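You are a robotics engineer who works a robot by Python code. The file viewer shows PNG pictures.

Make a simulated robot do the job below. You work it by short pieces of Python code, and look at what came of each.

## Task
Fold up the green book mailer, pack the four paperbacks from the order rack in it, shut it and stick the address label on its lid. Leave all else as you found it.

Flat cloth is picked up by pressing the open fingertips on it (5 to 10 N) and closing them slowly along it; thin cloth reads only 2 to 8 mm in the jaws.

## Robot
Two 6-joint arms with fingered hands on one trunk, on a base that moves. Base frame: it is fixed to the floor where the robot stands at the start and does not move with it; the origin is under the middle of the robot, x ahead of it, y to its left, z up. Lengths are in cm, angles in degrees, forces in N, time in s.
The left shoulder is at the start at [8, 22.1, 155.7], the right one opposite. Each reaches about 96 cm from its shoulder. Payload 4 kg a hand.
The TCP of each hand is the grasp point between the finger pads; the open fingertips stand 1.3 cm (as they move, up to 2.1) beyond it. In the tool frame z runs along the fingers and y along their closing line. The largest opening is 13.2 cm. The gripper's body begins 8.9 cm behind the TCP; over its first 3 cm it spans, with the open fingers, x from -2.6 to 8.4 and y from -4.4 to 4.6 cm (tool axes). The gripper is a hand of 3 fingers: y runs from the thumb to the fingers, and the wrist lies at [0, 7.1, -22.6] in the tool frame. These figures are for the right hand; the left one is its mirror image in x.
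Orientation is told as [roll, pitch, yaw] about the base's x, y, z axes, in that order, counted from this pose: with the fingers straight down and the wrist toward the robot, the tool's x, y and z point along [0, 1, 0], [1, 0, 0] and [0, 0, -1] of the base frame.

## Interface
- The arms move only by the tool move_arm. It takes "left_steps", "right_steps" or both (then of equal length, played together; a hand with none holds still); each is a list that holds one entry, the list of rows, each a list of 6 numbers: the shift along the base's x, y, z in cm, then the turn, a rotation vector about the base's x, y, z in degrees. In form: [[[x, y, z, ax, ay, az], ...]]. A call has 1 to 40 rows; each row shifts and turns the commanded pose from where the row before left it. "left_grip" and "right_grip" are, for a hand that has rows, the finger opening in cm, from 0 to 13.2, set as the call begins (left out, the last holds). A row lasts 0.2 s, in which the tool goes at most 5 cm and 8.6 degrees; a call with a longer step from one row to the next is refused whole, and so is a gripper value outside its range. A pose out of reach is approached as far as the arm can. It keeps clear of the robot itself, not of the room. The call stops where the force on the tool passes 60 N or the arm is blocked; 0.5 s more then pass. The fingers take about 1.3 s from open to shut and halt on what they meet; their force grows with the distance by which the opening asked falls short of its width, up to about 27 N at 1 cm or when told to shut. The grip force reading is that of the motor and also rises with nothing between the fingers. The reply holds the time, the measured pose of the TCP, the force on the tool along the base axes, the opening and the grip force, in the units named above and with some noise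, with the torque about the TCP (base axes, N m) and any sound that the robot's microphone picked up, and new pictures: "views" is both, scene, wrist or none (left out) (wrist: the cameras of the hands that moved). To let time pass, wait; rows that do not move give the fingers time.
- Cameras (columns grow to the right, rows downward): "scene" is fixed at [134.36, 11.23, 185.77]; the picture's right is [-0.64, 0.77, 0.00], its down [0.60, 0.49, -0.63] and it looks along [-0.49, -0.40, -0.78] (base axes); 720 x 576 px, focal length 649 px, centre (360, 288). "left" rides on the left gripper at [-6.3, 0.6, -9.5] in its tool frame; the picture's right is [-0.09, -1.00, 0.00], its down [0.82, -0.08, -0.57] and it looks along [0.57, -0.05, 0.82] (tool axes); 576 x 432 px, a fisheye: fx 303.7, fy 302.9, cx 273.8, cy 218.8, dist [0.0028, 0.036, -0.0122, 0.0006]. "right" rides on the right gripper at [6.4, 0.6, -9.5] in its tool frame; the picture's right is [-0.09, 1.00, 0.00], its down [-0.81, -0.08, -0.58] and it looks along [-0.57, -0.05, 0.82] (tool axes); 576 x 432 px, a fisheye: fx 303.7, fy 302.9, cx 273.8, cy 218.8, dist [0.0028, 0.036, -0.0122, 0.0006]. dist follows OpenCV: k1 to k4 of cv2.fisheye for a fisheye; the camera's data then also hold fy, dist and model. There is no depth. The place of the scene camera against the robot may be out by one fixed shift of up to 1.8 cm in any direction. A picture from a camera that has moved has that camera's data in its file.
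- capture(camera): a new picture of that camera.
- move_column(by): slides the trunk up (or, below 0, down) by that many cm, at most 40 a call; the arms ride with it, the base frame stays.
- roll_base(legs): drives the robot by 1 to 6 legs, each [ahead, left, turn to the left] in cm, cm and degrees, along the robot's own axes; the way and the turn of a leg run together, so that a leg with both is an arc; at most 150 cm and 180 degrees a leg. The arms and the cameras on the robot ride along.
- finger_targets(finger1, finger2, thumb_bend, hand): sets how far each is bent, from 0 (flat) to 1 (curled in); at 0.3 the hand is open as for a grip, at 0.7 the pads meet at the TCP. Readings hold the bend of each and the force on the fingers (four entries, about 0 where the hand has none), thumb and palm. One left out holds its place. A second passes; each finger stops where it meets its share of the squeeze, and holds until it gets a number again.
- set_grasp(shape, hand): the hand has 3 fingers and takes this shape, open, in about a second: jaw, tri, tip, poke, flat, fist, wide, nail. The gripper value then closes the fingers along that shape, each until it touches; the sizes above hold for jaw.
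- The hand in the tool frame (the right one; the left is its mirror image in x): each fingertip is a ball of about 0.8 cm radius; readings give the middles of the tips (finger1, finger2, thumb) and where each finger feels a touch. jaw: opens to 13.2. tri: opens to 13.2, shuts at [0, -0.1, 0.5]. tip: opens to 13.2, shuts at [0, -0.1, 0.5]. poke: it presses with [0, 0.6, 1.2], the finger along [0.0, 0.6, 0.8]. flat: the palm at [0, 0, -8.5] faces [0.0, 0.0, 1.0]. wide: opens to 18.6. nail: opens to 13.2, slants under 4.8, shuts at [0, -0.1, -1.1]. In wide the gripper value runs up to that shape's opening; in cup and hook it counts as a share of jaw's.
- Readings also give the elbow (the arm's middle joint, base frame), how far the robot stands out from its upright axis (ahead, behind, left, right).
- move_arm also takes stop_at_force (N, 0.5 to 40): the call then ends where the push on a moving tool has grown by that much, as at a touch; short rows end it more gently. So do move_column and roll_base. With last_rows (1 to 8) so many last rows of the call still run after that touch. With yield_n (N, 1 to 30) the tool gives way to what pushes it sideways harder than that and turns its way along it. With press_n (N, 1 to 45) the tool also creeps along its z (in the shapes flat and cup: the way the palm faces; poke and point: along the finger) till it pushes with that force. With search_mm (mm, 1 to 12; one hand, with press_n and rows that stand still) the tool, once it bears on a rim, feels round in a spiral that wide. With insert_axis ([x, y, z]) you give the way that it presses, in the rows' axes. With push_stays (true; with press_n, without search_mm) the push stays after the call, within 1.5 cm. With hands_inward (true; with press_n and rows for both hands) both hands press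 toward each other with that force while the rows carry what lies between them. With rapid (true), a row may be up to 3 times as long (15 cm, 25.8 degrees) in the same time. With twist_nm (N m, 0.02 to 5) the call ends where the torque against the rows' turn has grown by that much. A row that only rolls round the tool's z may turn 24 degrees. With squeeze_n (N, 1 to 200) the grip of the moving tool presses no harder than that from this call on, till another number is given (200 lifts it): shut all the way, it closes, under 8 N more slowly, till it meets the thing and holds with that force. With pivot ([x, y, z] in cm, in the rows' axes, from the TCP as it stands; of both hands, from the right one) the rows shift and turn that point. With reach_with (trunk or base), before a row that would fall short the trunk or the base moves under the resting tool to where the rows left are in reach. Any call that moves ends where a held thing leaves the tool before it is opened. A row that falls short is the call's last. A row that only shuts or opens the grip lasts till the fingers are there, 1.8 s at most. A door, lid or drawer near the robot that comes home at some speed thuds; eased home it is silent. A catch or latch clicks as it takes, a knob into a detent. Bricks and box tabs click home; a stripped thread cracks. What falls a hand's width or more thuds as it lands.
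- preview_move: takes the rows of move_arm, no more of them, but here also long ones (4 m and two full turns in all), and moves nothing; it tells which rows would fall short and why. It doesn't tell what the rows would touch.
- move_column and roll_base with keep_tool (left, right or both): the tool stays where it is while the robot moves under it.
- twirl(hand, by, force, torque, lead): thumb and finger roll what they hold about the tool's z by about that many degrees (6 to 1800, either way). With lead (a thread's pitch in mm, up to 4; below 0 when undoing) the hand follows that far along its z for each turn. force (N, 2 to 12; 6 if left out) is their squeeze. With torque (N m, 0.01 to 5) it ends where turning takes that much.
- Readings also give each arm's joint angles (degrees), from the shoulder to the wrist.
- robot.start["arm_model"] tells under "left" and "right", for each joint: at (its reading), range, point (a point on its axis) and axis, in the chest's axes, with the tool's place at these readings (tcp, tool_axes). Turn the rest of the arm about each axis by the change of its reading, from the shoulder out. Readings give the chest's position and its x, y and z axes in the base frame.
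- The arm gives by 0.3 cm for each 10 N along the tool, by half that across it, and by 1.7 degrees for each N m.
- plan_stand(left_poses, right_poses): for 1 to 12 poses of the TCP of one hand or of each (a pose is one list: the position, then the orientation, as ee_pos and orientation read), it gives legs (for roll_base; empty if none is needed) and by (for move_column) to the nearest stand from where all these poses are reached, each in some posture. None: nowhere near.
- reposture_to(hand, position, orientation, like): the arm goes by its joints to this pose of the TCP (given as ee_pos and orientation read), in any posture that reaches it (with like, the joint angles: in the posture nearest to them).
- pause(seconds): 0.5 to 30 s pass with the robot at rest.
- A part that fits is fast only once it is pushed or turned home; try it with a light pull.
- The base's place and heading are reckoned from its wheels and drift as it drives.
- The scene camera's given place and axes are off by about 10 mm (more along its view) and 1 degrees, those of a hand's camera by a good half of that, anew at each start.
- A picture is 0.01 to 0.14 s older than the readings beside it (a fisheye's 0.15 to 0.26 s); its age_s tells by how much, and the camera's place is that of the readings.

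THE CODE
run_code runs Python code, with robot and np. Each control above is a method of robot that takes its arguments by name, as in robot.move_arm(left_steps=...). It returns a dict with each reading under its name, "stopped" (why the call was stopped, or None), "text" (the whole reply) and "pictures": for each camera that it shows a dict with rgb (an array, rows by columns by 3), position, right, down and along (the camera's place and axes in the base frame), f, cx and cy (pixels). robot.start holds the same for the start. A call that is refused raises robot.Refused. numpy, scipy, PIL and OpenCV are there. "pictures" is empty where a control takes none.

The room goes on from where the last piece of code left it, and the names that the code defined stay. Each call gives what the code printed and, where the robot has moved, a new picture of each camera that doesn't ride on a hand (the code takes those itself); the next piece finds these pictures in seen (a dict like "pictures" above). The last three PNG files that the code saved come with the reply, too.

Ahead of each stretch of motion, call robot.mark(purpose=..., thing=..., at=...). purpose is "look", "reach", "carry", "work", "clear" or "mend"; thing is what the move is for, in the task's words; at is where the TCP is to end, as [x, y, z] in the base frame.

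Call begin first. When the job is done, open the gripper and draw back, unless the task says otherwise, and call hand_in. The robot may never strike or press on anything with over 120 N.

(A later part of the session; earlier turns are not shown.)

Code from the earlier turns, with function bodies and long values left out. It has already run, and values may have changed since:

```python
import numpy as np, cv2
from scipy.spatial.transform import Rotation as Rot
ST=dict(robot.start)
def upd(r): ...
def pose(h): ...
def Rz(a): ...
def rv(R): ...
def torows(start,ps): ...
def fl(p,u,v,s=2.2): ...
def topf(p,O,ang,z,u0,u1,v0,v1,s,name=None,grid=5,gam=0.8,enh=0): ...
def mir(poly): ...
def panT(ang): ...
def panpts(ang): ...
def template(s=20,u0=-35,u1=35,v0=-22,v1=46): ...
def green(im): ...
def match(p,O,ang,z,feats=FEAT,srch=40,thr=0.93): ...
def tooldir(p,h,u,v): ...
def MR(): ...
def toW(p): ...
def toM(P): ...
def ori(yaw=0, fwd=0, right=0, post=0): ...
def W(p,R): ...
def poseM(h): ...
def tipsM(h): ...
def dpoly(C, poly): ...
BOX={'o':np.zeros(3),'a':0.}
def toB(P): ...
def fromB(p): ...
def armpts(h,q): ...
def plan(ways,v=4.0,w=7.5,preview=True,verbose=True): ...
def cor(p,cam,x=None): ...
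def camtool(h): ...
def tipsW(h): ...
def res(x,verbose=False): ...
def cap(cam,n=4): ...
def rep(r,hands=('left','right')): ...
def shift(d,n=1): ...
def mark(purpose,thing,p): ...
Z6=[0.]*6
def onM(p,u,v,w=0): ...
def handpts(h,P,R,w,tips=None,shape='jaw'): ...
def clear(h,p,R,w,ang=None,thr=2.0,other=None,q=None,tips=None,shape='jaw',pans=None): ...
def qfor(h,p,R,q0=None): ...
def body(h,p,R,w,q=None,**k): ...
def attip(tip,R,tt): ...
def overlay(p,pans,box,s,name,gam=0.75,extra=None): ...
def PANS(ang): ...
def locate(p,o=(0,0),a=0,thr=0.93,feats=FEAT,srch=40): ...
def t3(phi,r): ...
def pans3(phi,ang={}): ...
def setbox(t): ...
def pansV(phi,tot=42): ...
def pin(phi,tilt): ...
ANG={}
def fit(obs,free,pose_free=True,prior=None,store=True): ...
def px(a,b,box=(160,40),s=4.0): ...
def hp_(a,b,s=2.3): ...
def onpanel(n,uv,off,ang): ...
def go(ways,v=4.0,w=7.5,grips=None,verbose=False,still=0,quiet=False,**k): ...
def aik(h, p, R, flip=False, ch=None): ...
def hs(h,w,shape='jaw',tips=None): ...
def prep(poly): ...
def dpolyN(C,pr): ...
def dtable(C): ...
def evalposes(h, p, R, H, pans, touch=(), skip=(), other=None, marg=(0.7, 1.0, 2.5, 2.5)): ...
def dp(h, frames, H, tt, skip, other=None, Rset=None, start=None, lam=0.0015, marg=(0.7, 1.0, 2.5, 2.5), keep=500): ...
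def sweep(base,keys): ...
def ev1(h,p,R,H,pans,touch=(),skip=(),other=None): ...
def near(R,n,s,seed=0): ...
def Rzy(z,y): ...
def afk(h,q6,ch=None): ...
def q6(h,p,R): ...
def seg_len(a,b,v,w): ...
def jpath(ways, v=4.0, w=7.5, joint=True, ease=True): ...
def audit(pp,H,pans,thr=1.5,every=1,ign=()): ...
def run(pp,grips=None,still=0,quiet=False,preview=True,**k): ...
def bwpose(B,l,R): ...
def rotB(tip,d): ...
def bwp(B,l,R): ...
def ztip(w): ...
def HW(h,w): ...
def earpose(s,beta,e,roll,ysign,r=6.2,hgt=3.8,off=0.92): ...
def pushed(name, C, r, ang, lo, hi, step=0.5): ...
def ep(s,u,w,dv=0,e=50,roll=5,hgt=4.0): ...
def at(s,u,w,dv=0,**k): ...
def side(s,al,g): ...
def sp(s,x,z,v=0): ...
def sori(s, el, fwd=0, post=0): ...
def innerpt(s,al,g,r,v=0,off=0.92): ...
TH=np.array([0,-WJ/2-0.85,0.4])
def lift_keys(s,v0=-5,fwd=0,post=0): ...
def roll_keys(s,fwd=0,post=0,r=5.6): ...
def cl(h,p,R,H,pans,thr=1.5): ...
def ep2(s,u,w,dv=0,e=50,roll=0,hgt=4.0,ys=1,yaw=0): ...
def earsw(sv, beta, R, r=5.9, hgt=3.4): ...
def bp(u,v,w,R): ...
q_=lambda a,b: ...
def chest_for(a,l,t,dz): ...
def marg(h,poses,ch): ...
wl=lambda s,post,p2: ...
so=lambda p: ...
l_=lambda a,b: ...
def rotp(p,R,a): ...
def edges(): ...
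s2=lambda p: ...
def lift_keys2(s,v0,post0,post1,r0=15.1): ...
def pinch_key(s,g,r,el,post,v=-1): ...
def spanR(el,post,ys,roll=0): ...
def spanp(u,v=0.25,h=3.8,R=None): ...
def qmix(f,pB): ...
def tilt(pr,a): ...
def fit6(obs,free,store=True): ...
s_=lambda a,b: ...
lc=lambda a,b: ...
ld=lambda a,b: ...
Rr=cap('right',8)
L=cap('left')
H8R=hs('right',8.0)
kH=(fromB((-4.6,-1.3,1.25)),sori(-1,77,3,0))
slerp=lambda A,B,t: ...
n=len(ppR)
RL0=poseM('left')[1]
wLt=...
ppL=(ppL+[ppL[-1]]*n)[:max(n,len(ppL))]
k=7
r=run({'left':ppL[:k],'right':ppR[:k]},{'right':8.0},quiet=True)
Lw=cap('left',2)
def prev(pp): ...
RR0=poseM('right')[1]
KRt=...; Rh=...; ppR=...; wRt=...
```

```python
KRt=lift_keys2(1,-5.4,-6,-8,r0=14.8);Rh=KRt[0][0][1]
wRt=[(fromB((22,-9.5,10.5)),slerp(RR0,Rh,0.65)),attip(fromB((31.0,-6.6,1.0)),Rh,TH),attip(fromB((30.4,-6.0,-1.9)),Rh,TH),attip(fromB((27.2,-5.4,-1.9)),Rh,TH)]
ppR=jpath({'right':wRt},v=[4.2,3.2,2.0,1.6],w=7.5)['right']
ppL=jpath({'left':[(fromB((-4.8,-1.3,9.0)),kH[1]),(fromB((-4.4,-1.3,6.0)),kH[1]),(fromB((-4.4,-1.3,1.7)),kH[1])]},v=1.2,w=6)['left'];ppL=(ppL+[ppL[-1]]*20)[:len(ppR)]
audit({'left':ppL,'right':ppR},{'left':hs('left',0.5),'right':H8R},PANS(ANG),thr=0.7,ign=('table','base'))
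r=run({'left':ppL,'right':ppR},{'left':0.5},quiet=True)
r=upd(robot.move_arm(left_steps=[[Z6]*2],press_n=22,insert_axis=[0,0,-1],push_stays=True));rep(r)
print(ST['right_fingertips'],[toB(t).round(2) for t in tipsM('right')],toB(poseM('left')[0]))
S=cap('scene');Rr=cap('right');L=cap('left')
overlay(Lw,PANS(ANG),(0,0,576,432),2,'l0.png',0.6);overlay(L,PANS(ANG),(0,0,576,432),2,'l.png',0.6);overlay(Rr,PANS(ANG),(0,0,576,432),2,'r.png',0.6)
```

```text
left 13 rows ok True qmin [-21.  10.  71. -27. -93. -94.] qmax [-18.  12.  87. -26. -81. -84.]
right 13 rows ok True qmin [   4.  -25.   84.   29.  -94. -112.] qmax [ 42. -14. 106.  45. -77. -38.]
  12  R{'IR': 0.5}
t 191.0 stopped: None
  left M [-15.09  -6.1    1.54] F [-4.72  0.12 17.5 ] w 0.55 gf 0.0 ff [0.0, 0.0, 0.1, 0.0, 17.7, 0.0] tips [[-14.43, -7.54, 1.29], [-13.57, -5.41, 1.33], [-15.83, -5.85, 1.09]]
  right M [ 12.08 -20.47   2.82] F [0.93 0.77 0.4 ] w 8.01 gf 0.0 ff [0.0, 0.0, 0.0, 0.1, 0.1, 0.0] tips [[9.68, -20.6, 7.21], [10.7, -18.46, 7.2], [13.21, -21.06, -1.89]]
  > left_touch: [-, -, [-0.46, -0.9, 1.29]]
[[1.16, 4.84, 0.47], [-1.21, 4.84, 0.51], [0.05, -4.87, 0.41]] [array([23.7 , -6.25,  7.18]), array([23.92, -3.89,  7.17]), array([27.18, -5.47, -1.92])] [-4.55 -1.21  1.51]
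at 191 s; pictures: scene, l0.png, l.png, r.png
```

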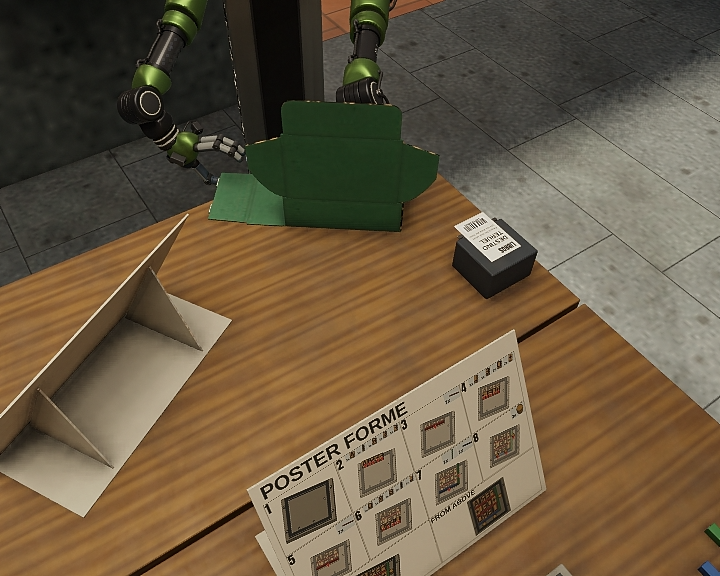

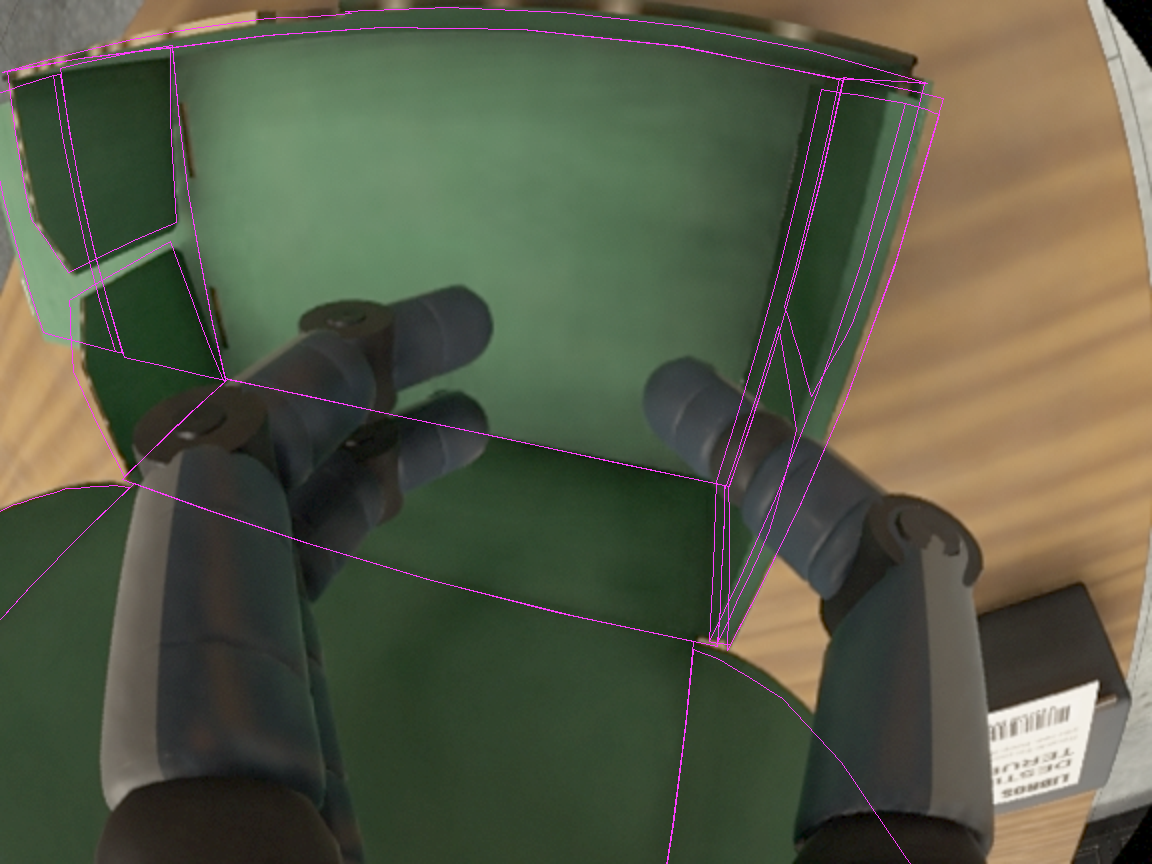

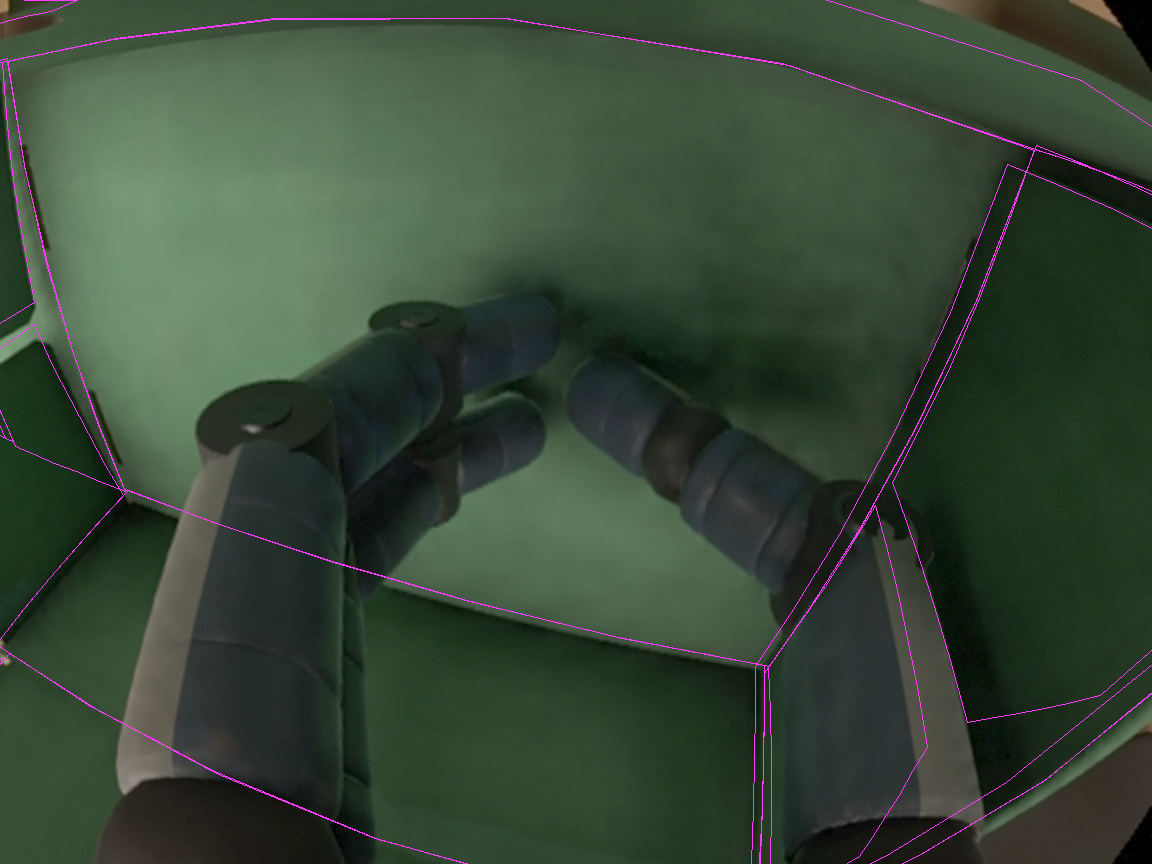

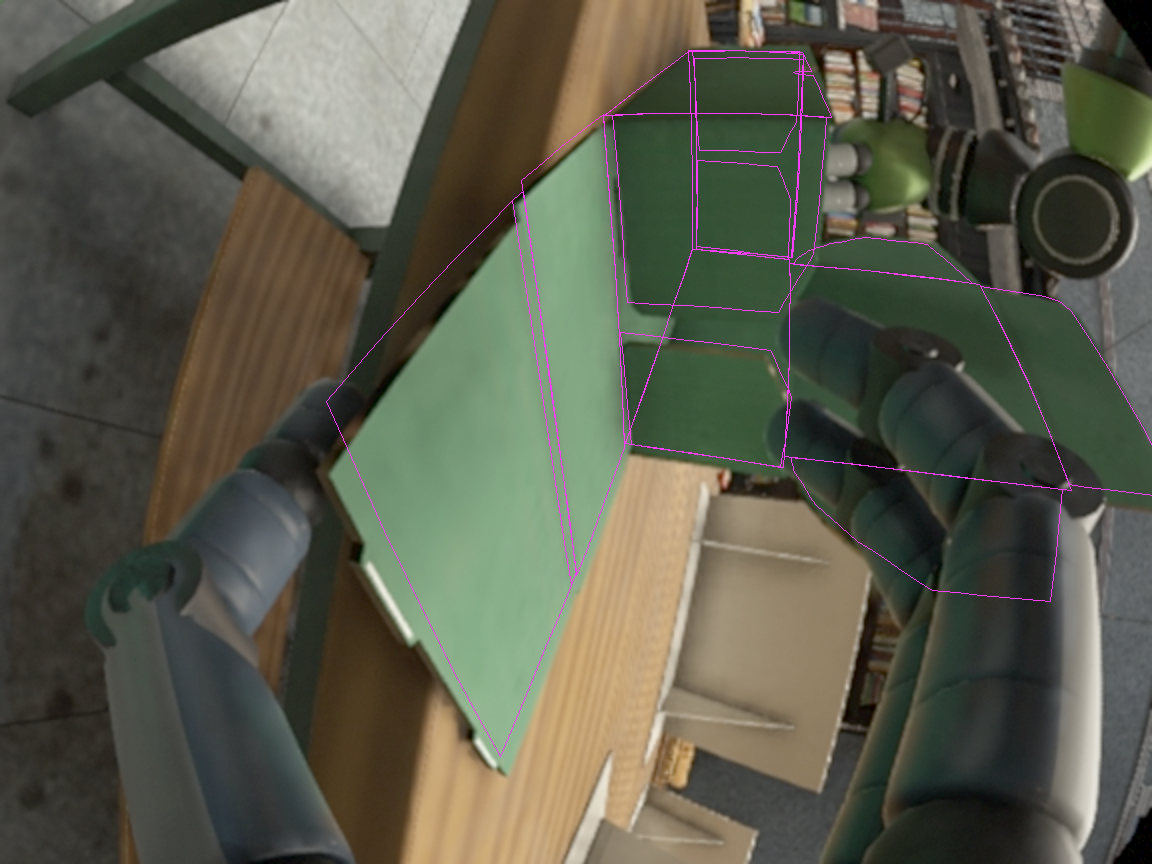

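```python
obs=[(Rr,'IR',(28.8,-7.55),l_(329,471)),(Rr,'IR',(28.8,7.55),l_(507,773)),(Rr,'SR',(20.4,-8.1),l_(526,195)),(Rr,'base',(12.3,-8.1),l_(601,123)),(Rr,'base',(12.2,8.1),l_(629,455)),(Rr,'eFR',(19.7,-8.3),l_(630,312)),(Rr,'eBR',(19.7,8.3),l_(622,343)),(Rr,'eBR',(19.7,14.4),l_(771,356)),(Rr,'B',(12.1,16),l_(783,474)),
(L,'base',(12.1,8),l_(128,499)),(L,'base',(-11.5,8),l_(756,671)),(L,'base',(-11.5,-7.9),l_(1006,150))]
fit(obs,['eFR','eBR','B'])
print([toB(t).round(2) for t in tipsM('right')])
t0_=toB(tipsM('right')[2])
KRt=lift_keys2(1,-5.6,-6,-8,r0=min(15.0,t0_[0]-12.3))
ways=[k[0] for k in KRt[1:]]
pp=jpath({'right':ways},v=[1.6,2.4,2.6,2.6,2.2,2.2],w=6)
audit(pp,{'left':hs('left',0.5),'right':H8R},PANS({**ANG,**side(1,90,90),'eFR':90,'eBR':90}),thr=0.2,ign=('SR','PR','IR'))
mark('work','green book mailer, right side wall',ways[-1][0])
r=run(pp,still=1)
A4={**ANG,**side(1,91,91),'eFR':90,'eBR':90}
Rr=cap('right');L=cap('left');overlay(L,PANS(A4),(0,0,576,432),2,'l.png',0.6);overlay(Rr,PANS(A4),(0,0,576,432),2,'r.png',0.6)
```

```text
box [-10.24  -6.26 -19.61] {'eFR': (86.0, 2.8), 'eBR': (80.1, 1.8), 'B': (89.1, 0.7)} res [4.4 3.1 1.4 1.  1.2 0.5 0.9 0.7 0.2 1.3 2.6 3. ]
[array([23.57, -6.83,  7.18]), array([23.81, -4.47,  7.17]), array([27.06, -6.08, -1.92])]
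right 13 rows ok True qmin [  14.  -17.   80.   30.  -85. -105.] qmax [ 33.  -9. 103.  54. -68. -84.]
  11  R{'eFR': 0.1}
  12  R{'eFR': 0.2}
t 194.4 stopped: None
  left M [-14.77  -6.25   1.98] F [ 0.55 -2.54 20.2 ] w 0.51 gf 0.0 ff [0.0, 0.0, 0.1, 0.0, 20.6, 0.1] tips [[-14.1, -7.69, 1.72], [-13.24, -5.56, 1.77], [-15.85, -5.82, 1.28]]
  right M [  2.58 -11.76  10.24] F [ 6.84 -4.74  3.1 ] w 8.47 gf 5.9 ff [0.5, 0.0, 0.0, 0.0, 7.0, 0.1] tips [[1.6, -12.55, 15.08], [2.66, -10.43, 15.08], [2.33, -11.63, 4.44]]
  > left_touch: [-, -, [-0.48, -1.39, 1.5]]
  > right_touch: [[1.61, 5.08, 1.39], -, [0.48, -6.37, 1.2]]
at 194 s; pictures: scene, l.png, r.png
```

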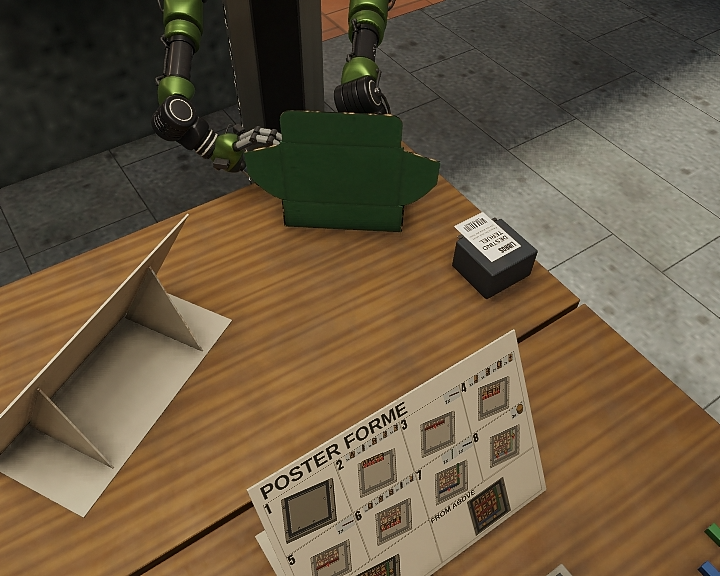

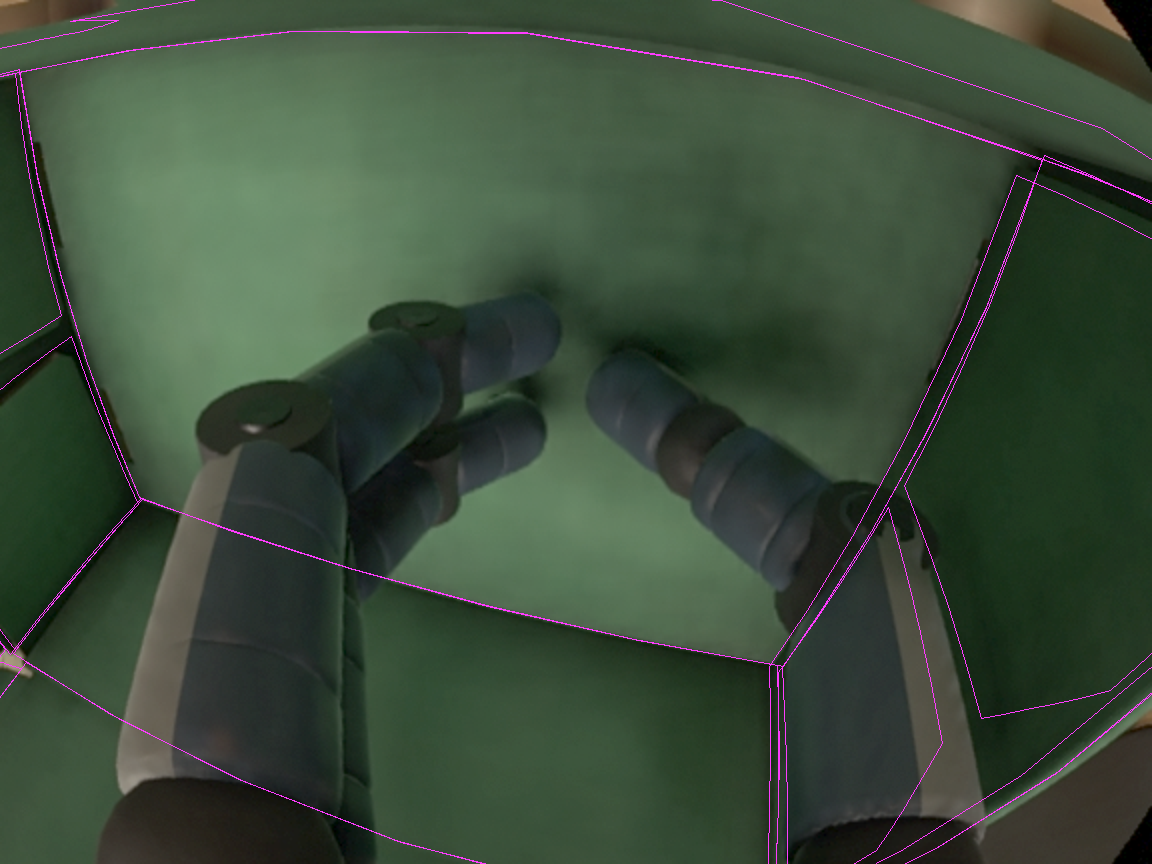

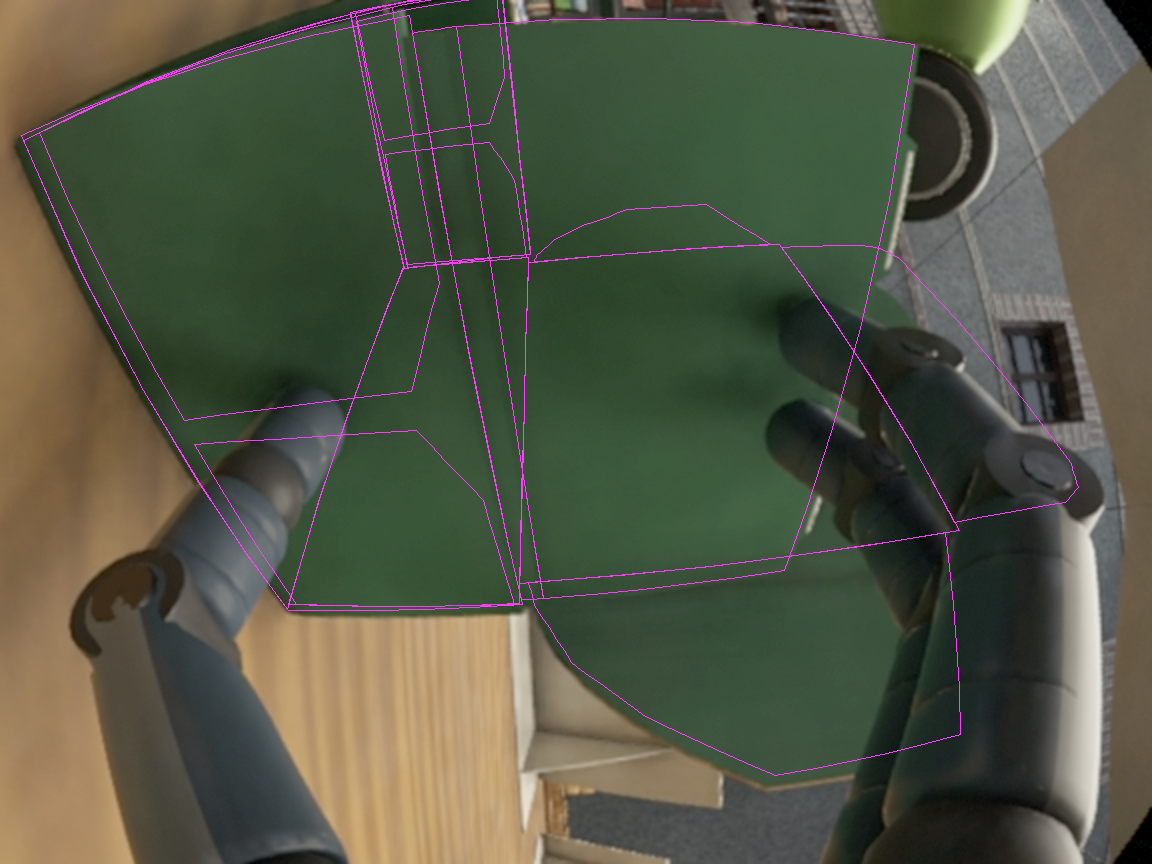

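```python
RK=roll_keys(1,0,-5,r=5.7)
ways=[k[0] for k in RK[:4]]
pp=jpath({'right':ways},v=1.6,w=6.5)
audit(pp,{'left':hs('left',0.5),'right':H8R},PANS({**ANG,**side(1,90,90)}),thr=0.0,ign=('PR','IR','eFR','eBR'))
mark('work','green book mailer, right roll-over',ways[-1][0])
r=run(pp,quiet=True);rep(r,('right',))
if ST['right_contact_force'][2]<13:
    k0,w0=pinch_key(1,197,5.7,55,-2);k1,w1_=pinch_key(1,214,5.6,64,0)
    r=run(jpath({'right':[k0,k1]},v=1.2,w=5),{'right':5.9},squeeze_n=10,stop_at_force=11)
print(ST['right_fingertips'],[toB(t).round(1) for t in tipsM('right')])
A4={**ANG,**side(1,90,214),'eFR':90,'eBR':90}
Rr=cap('right');L=cap('left');overlay(L,PANS(A4),(0,0,576,432),2,'l.png',0.6);overlay(Rr,PANS(A4),(0,0,576,432),2,'r.png',0.6)
```

```text
right 9 rows ok True qmin [-12. -10.  83.   1. -89. -93.] qmax [ 13.  -3.  97.  49. -69. -53.]
t 196.8 stopped: None
  right M [ -1.45 -11.06   6.85] F [ 7.12 -1.99  6.4 ] w 7.18 gf 0.2 ff [0.5, 1.5, 0.0, 0.1, 7.2, 0.1] tips [[-5.17, -10.71, 9.25], [-4.13, -8.55, 9.27], [1.58, -12.43, 3.38]]
  > left_touch: [-, -, [-0.51, -1.35, 1.59]]
  > right_touch: [[1.2, 3.78, 0.96], [-1.16, 3.85, 1.03], [0.09, -4.35, 0.78]]
t 198.4 stopped: None
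  left M [-15.09  -6.05   1.83] F [-3.6  -0.08 20.2 ] w 0.68 gf 0.1 ff [0.0, 0.0, 0.0, 0.1, 20.6, 0.1] tips [[-14.43, -7.49, 1.58], [-13.56, -5.36, 1.62], [-15.97, -5.76, 1.3]]
  right M [ -1.32 -10.48   4.79] F [ 2.18 -2.26  0.4 ] w 5.89 gf 4.5 ff [0.8, 1.4, 0.0, 0.0, 3.8, 0.0] tips [[-4.98, -10.51, 5.98], [-4.12, -8.17, 5.99], [1.95, -11.64, 2.66]]
  > left_touch: [-, -, [-0.49, -1.19, 1.45]]
  > right_touch: [[1.07, 3.02, 0.82], [-1.15, 2.97, 0.88], [-0.02, -3.39, 0.66]]
[[1.27, 3.6, 0.46], [-1.22, 3.59, 0.44], [-0.02, -4.06, 0.37]] [array([ 6.4, -2.2,  6. ]), array([6.4, 0.2, 6. ]), array([13.3, -1. ,  2.6])]
at 199 s; pictures: scene, l.png, r.png
```

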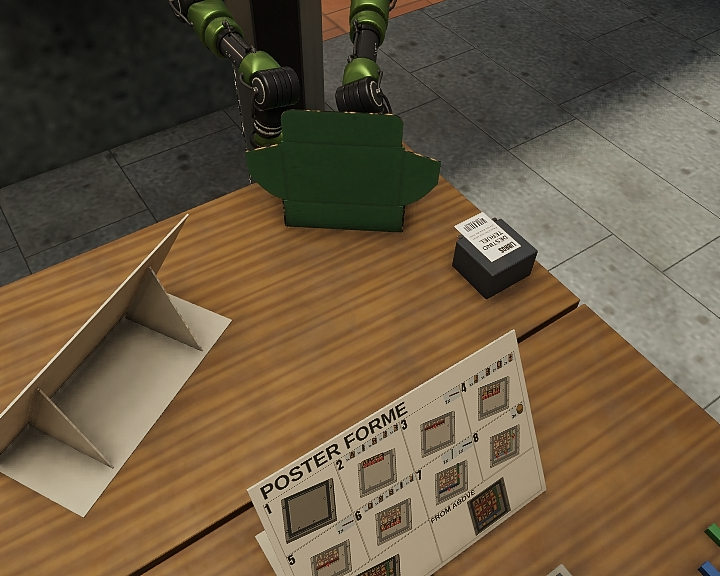

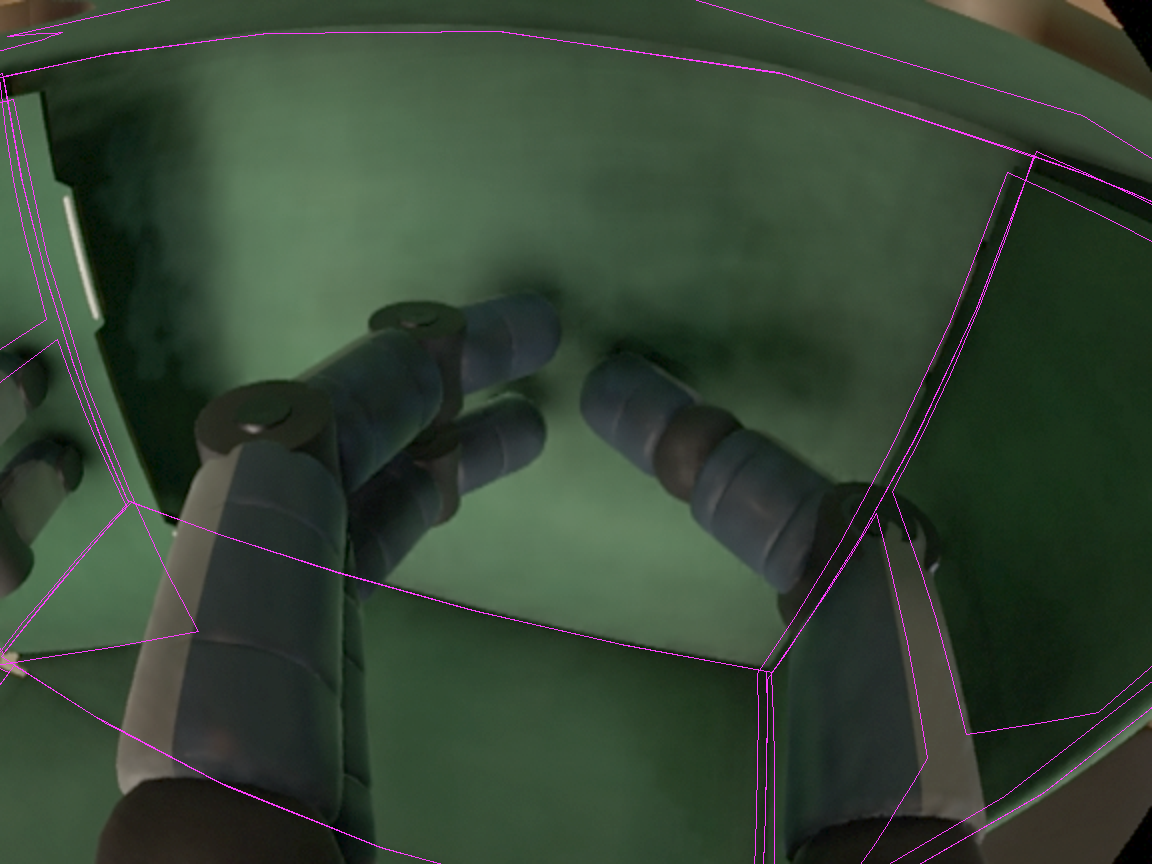

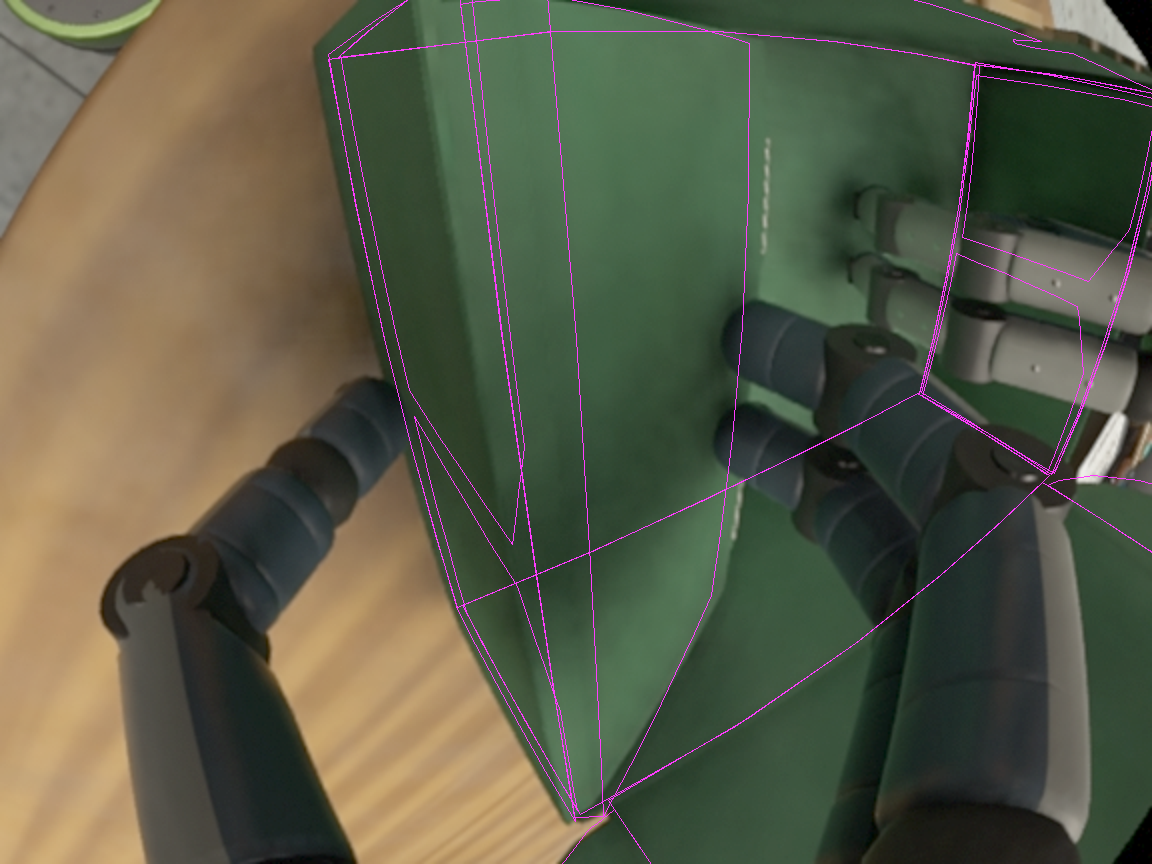

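```python
k2,_=pinch_key(1,232,5.4,71,0);k3,_=pinch_key(1,247,5.2,76,0)
r=run(jpath({'right':[k2,k3]},v=1.0,w=5),{'right':2.6},squeeze_n=12,quiet=True);rep(r,('right',))
k4=(fromB((12.0,-1,3.0)),sori(1,80,0,0))
r=run(jpath({'right':[k4]},v=0.5,w=3),{'right':0.3},squeeze_n=14,still=1)
print(ST['right_fingertips'],[toB(t).round(1) for t in tipsM('right')])
A4={**ANG,**side(1,90,270),'eFR':90,'eBR':90}
Rr=cap('right');L=cap('left',8);overlay(L,None,(0,20,200,300),4,'l.png',0.5);overlay(Rr,PANS(A4),(0,0,576,432),2,'r.png',0.6)
```

```text
t 199.9 stopped: stopped in row 3 (right hand): the held thing left the tool; the commanded pose is now the measured one
  right M [ -0.27 -10.7    3.8 ] F [-2.27  0.98  0.5 ] w 4.13 gf 8.2 ff [1.0, 1.5, 0.0, 0.0, 0.5, 0.0] tips [[-3.34, -10.83, 4.15], [-2.45, -8.58, 4.08], [2.17, -11.6, 2.73]]
  > left_touch: [-, -, [-0.5, -1.22, 1.49]]
  > right_touch: [[1.13, 2.1, 0.74], [-1.2, 2.08, 0.74], [0.04, -2.03, 0.52]]
  > stopped in row 3 (right hand): the held thing left the tool; the commanded pose is now the measured one
t 201.7 stopped: None
  left M [-15.15  -6.14   1.73] F [-2.5   0.09 22.3 ] w 0.49 gf 0.2 ff [0.1, 0.0, 0.0, 0.1, 21.8, 0.1] tips [[-14.49, -7.58, 1.48], [-13.62, -5.45, 1.53], [-16.15, -5.87, 1.08]]
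  right M [  0.37 -11.     3.32] F [-7.2   3.51  7.9 ] w 2.55 gf 14.3 ff [8.1, 8.2, 0.0, 0.0, 6.2, 0.0] tips [[-1.9, -11.46, 3.16], [-1.08, -9.2, 3.2], [2.03, -11.56, 2.84]]
  > left_touch: [-, -, [-0.48, -1.19, 1.36]]
  > right_touch: [[1.11, 1.42, 0.53], [-1.24, 1.39, 0.59], [-0.01, -1.11, 0.4]]
[[1.2, 1.91, 0.52], [-1.2, 1.91, 0.5], [-0.03, -1.81, 0.15]] [array([ 9.6, -2.1,  3.1]), array([9.6, 0.3, 3.2]), array([13.3, -0.9,  2.8])]
at 202 s; pictures: scene, l.png, r.png
```

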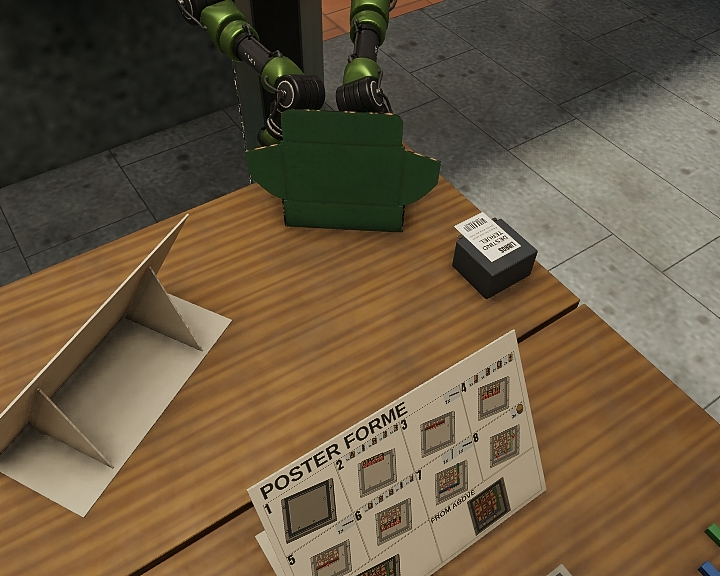

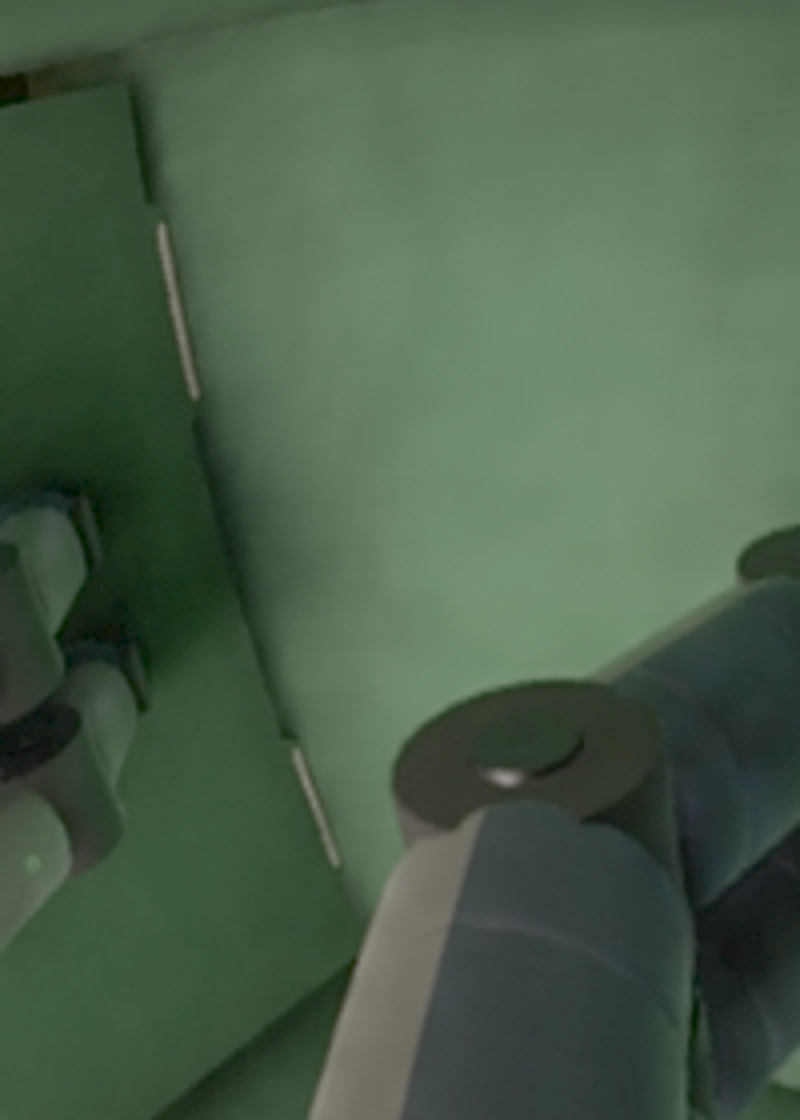

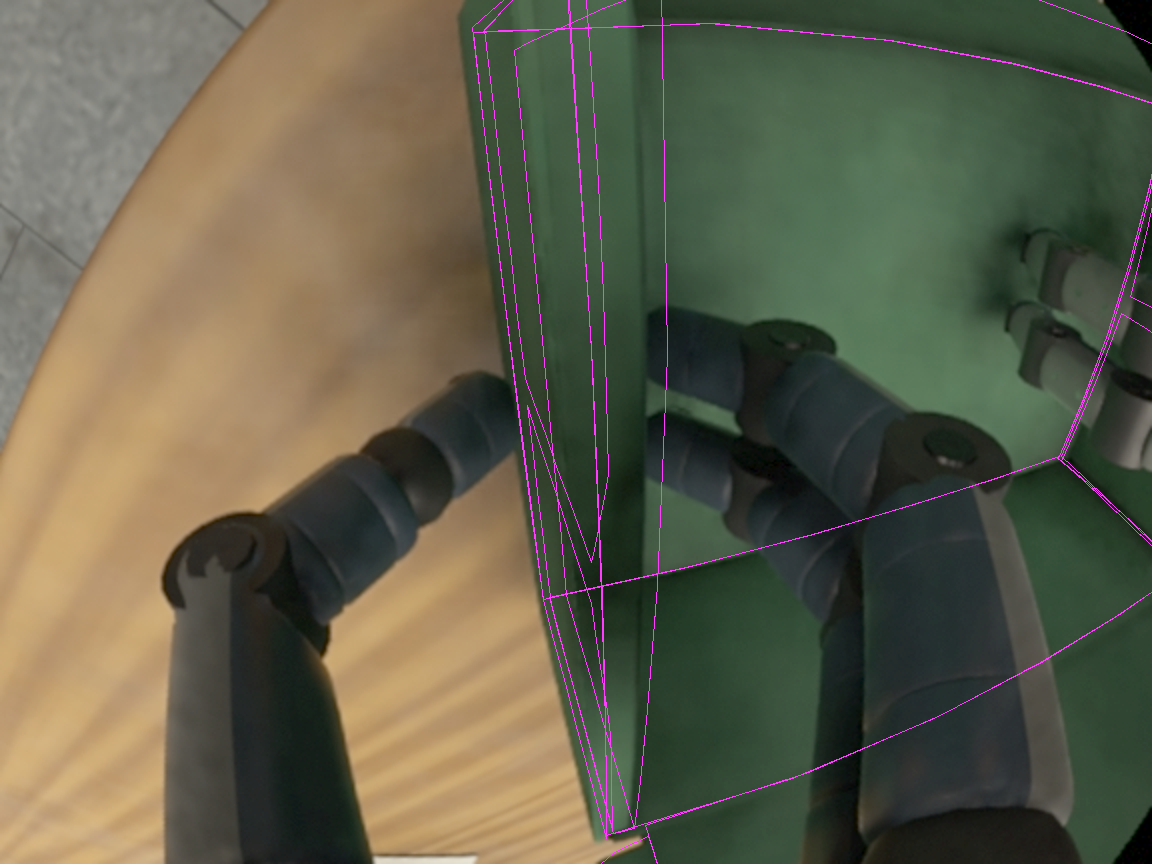

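```python
ub=Rz(BOX['a'])@np.array([1,0,0.])
r=upd(robot.move_arm(right_steps=[shift(np.array([0,0,0.45])-0.1*ub,2)+[Z6]*2],right_grip=0.0,squeeze_n=27));rep(r)
print(ST['right_fingertips'],[toB(t).round(1) for t in tipsM('right')])
Rr=cap('right');L=cap('left',8);overlay(L,None,(0,20,200,300),4,'l.png',0.5);overlay(Rr,PANS(A4),(0,0,576,432),2,'r.png',0.6)
```

```text
t 202.6 stopped: None
  left M [-15.09  -6.15   1.74] F [-2.69 -1.39 22.1 ] w 0.41 gf 0.0 ff [0.0, 0.1, 0.0, 0.1, 22.0, 0.0] tips [[-14.43, -7.59, 1.49], [-13.57, -5.46, 1.53], [-16.1, -5.89, 1.09]]
  right M [  0.34 -11.17   3.46] F [-5.15  3.72 -0.2 ] w 2.51 gf 26.9 ff [12.2, 12.4, 0.0, 0.0, 17.7, 0.1] tips [[-1.78, -11.7, 3.41], [-1.02, -9.35, 3.42], [1.96, -11.71, 2.94]]
  > left_touch: [-, -, [-0.44, -1.23, 1.51]]
  > right_touch: [[1.25, 1.3, 0.46], [-1.23, 1.31, 0.48], [0.02, -1.09, 0.31]]
[[1.21, 1.78, 0.39], [-1.26, 1.86, 0.4], [-0.04, -1.77, 0.2]] [array([ 9.8, -2.3,  3.4]), array([9.7, 0.2, 3.4]), array([13.3, -1. ,  2.9])]
at 203 s; pictures: scene, l.png, r.png
```

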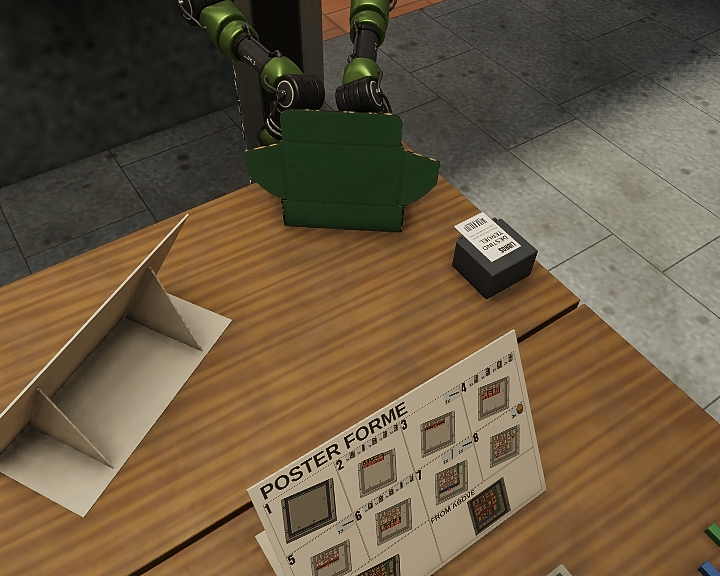

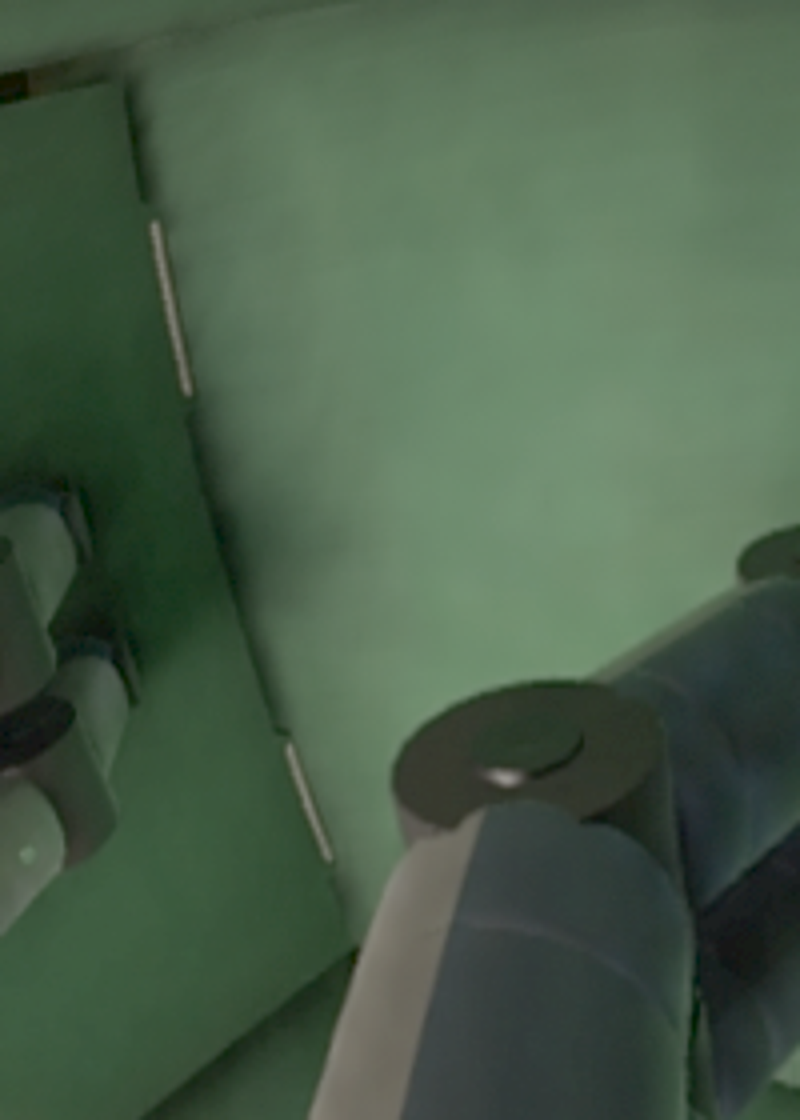

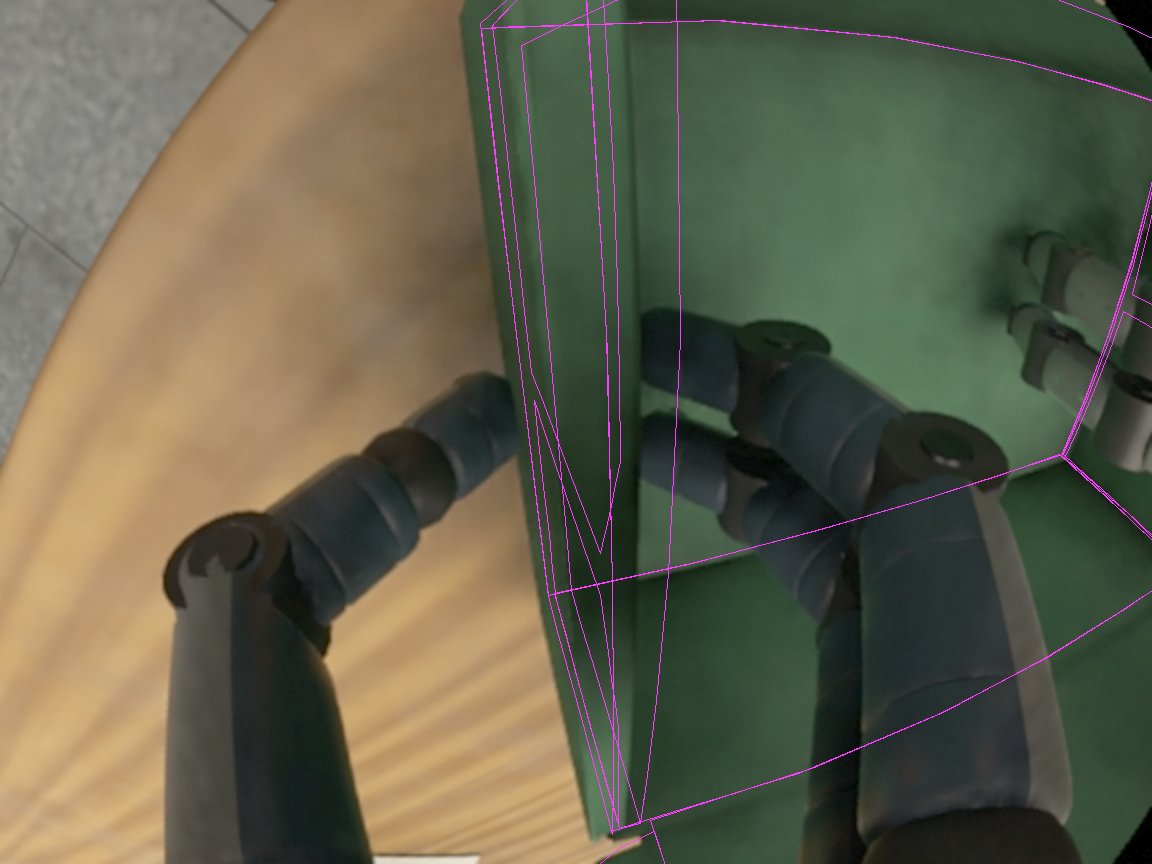

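```python
k5=(fromB((11.25,-1,1.65)),sori(1,81,0,0))
r=run(jpath({'right':[k5]},v=0.7,w=3),{'right':3.2},quiet=True);rep(r,('right',));print([toB(t).round(1) for t in tipsM('right')])
k6=(fromB((11.9,-1,1.8)),sori(1,74,0,0))
pp=jpath({'right':[k6]},v=0.4,w=1.6);pp['right']=[poseM('right')]*2+pp['right']
r=run(pp,{'right':0.0},squeeze_n=200,still=1)
print(ST['right_fingertips'],[toB(t).round(1) for t in tipsM('right')])
Rr=cap('right');L=cap('left',8);overlay(L,None,(0,20,200,300),4,'l.png',0.5);overlay(Rr,PANS(A4),(0,0,576,432),2,'r.png',0.6)
```

```text
t 203.7 stopped: None
  right M [  0.29 -11.11   1.81] F [-1.77 -0.26  2.8 ] w 3.22 gf 0.0 ff [1.8, 1.7, 0.0, 0.0, 0.5, 0.0] tips [[-2.35, -11.46, 1.74], [-1.52, -9.21, 1.7], [2.19, -11.82, 1.35]]
  > left_touch: [-, -, [-0.51, -1.12, 1.51]]
  > right_touch: [[1.18, 1.75, 0.66], [-1.22, 1.79, 0.62], [0.01, -1.25, 0.33]]
[array([ 9.2, -2.3,  1.7]), array([9.2, 0.1, 1.7]), array([13.6, -1.1,  1.3])]
t 206.8 stopped: None
  left M [-14.97  -6.1    1.87] F [-0.56 -1.12 21.8 ] w 0.53 gf 0.1 ff [0.1, 0.1, 0.0, 0.0, 21.4, 0.1] tips [[-14.31, -7.54, 1.62], [-13.44, -5.41, 1.66], [-15.93, -5.69, 1.23]]
  right M [  0.67 -11.22   1.82] F [ 0.01 -3.16 -0.1 ] w 2.26 gf 20.2 ff [6.5, 7.1, 0.0, 0.0, 13.5, 0.1] tips [[-1.4, -11.74, 1.92], [-0.49, -9.55, 1.79], [1.97, -11.64, 1.47]]
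  > left_touch: [-, -, [-0.52, -1.32, 1.39]]
  > right_touch: [[1.17, 1.15, 0.27], [-1.21, 1.12, 0.42], [0.05, -0.82, 0.32]]
[[1.18, 1.74, 0.4], [-1.19, 1.58, 0.48], [-0.04, -1.41, -0.03]] [array([10.2, -2.2,  1.9]), array([10.3,  0.2,  1.8]), array([13.3, -1. ,  1.4])]
at 207 s; pictures: scene, l.png, r.png
```

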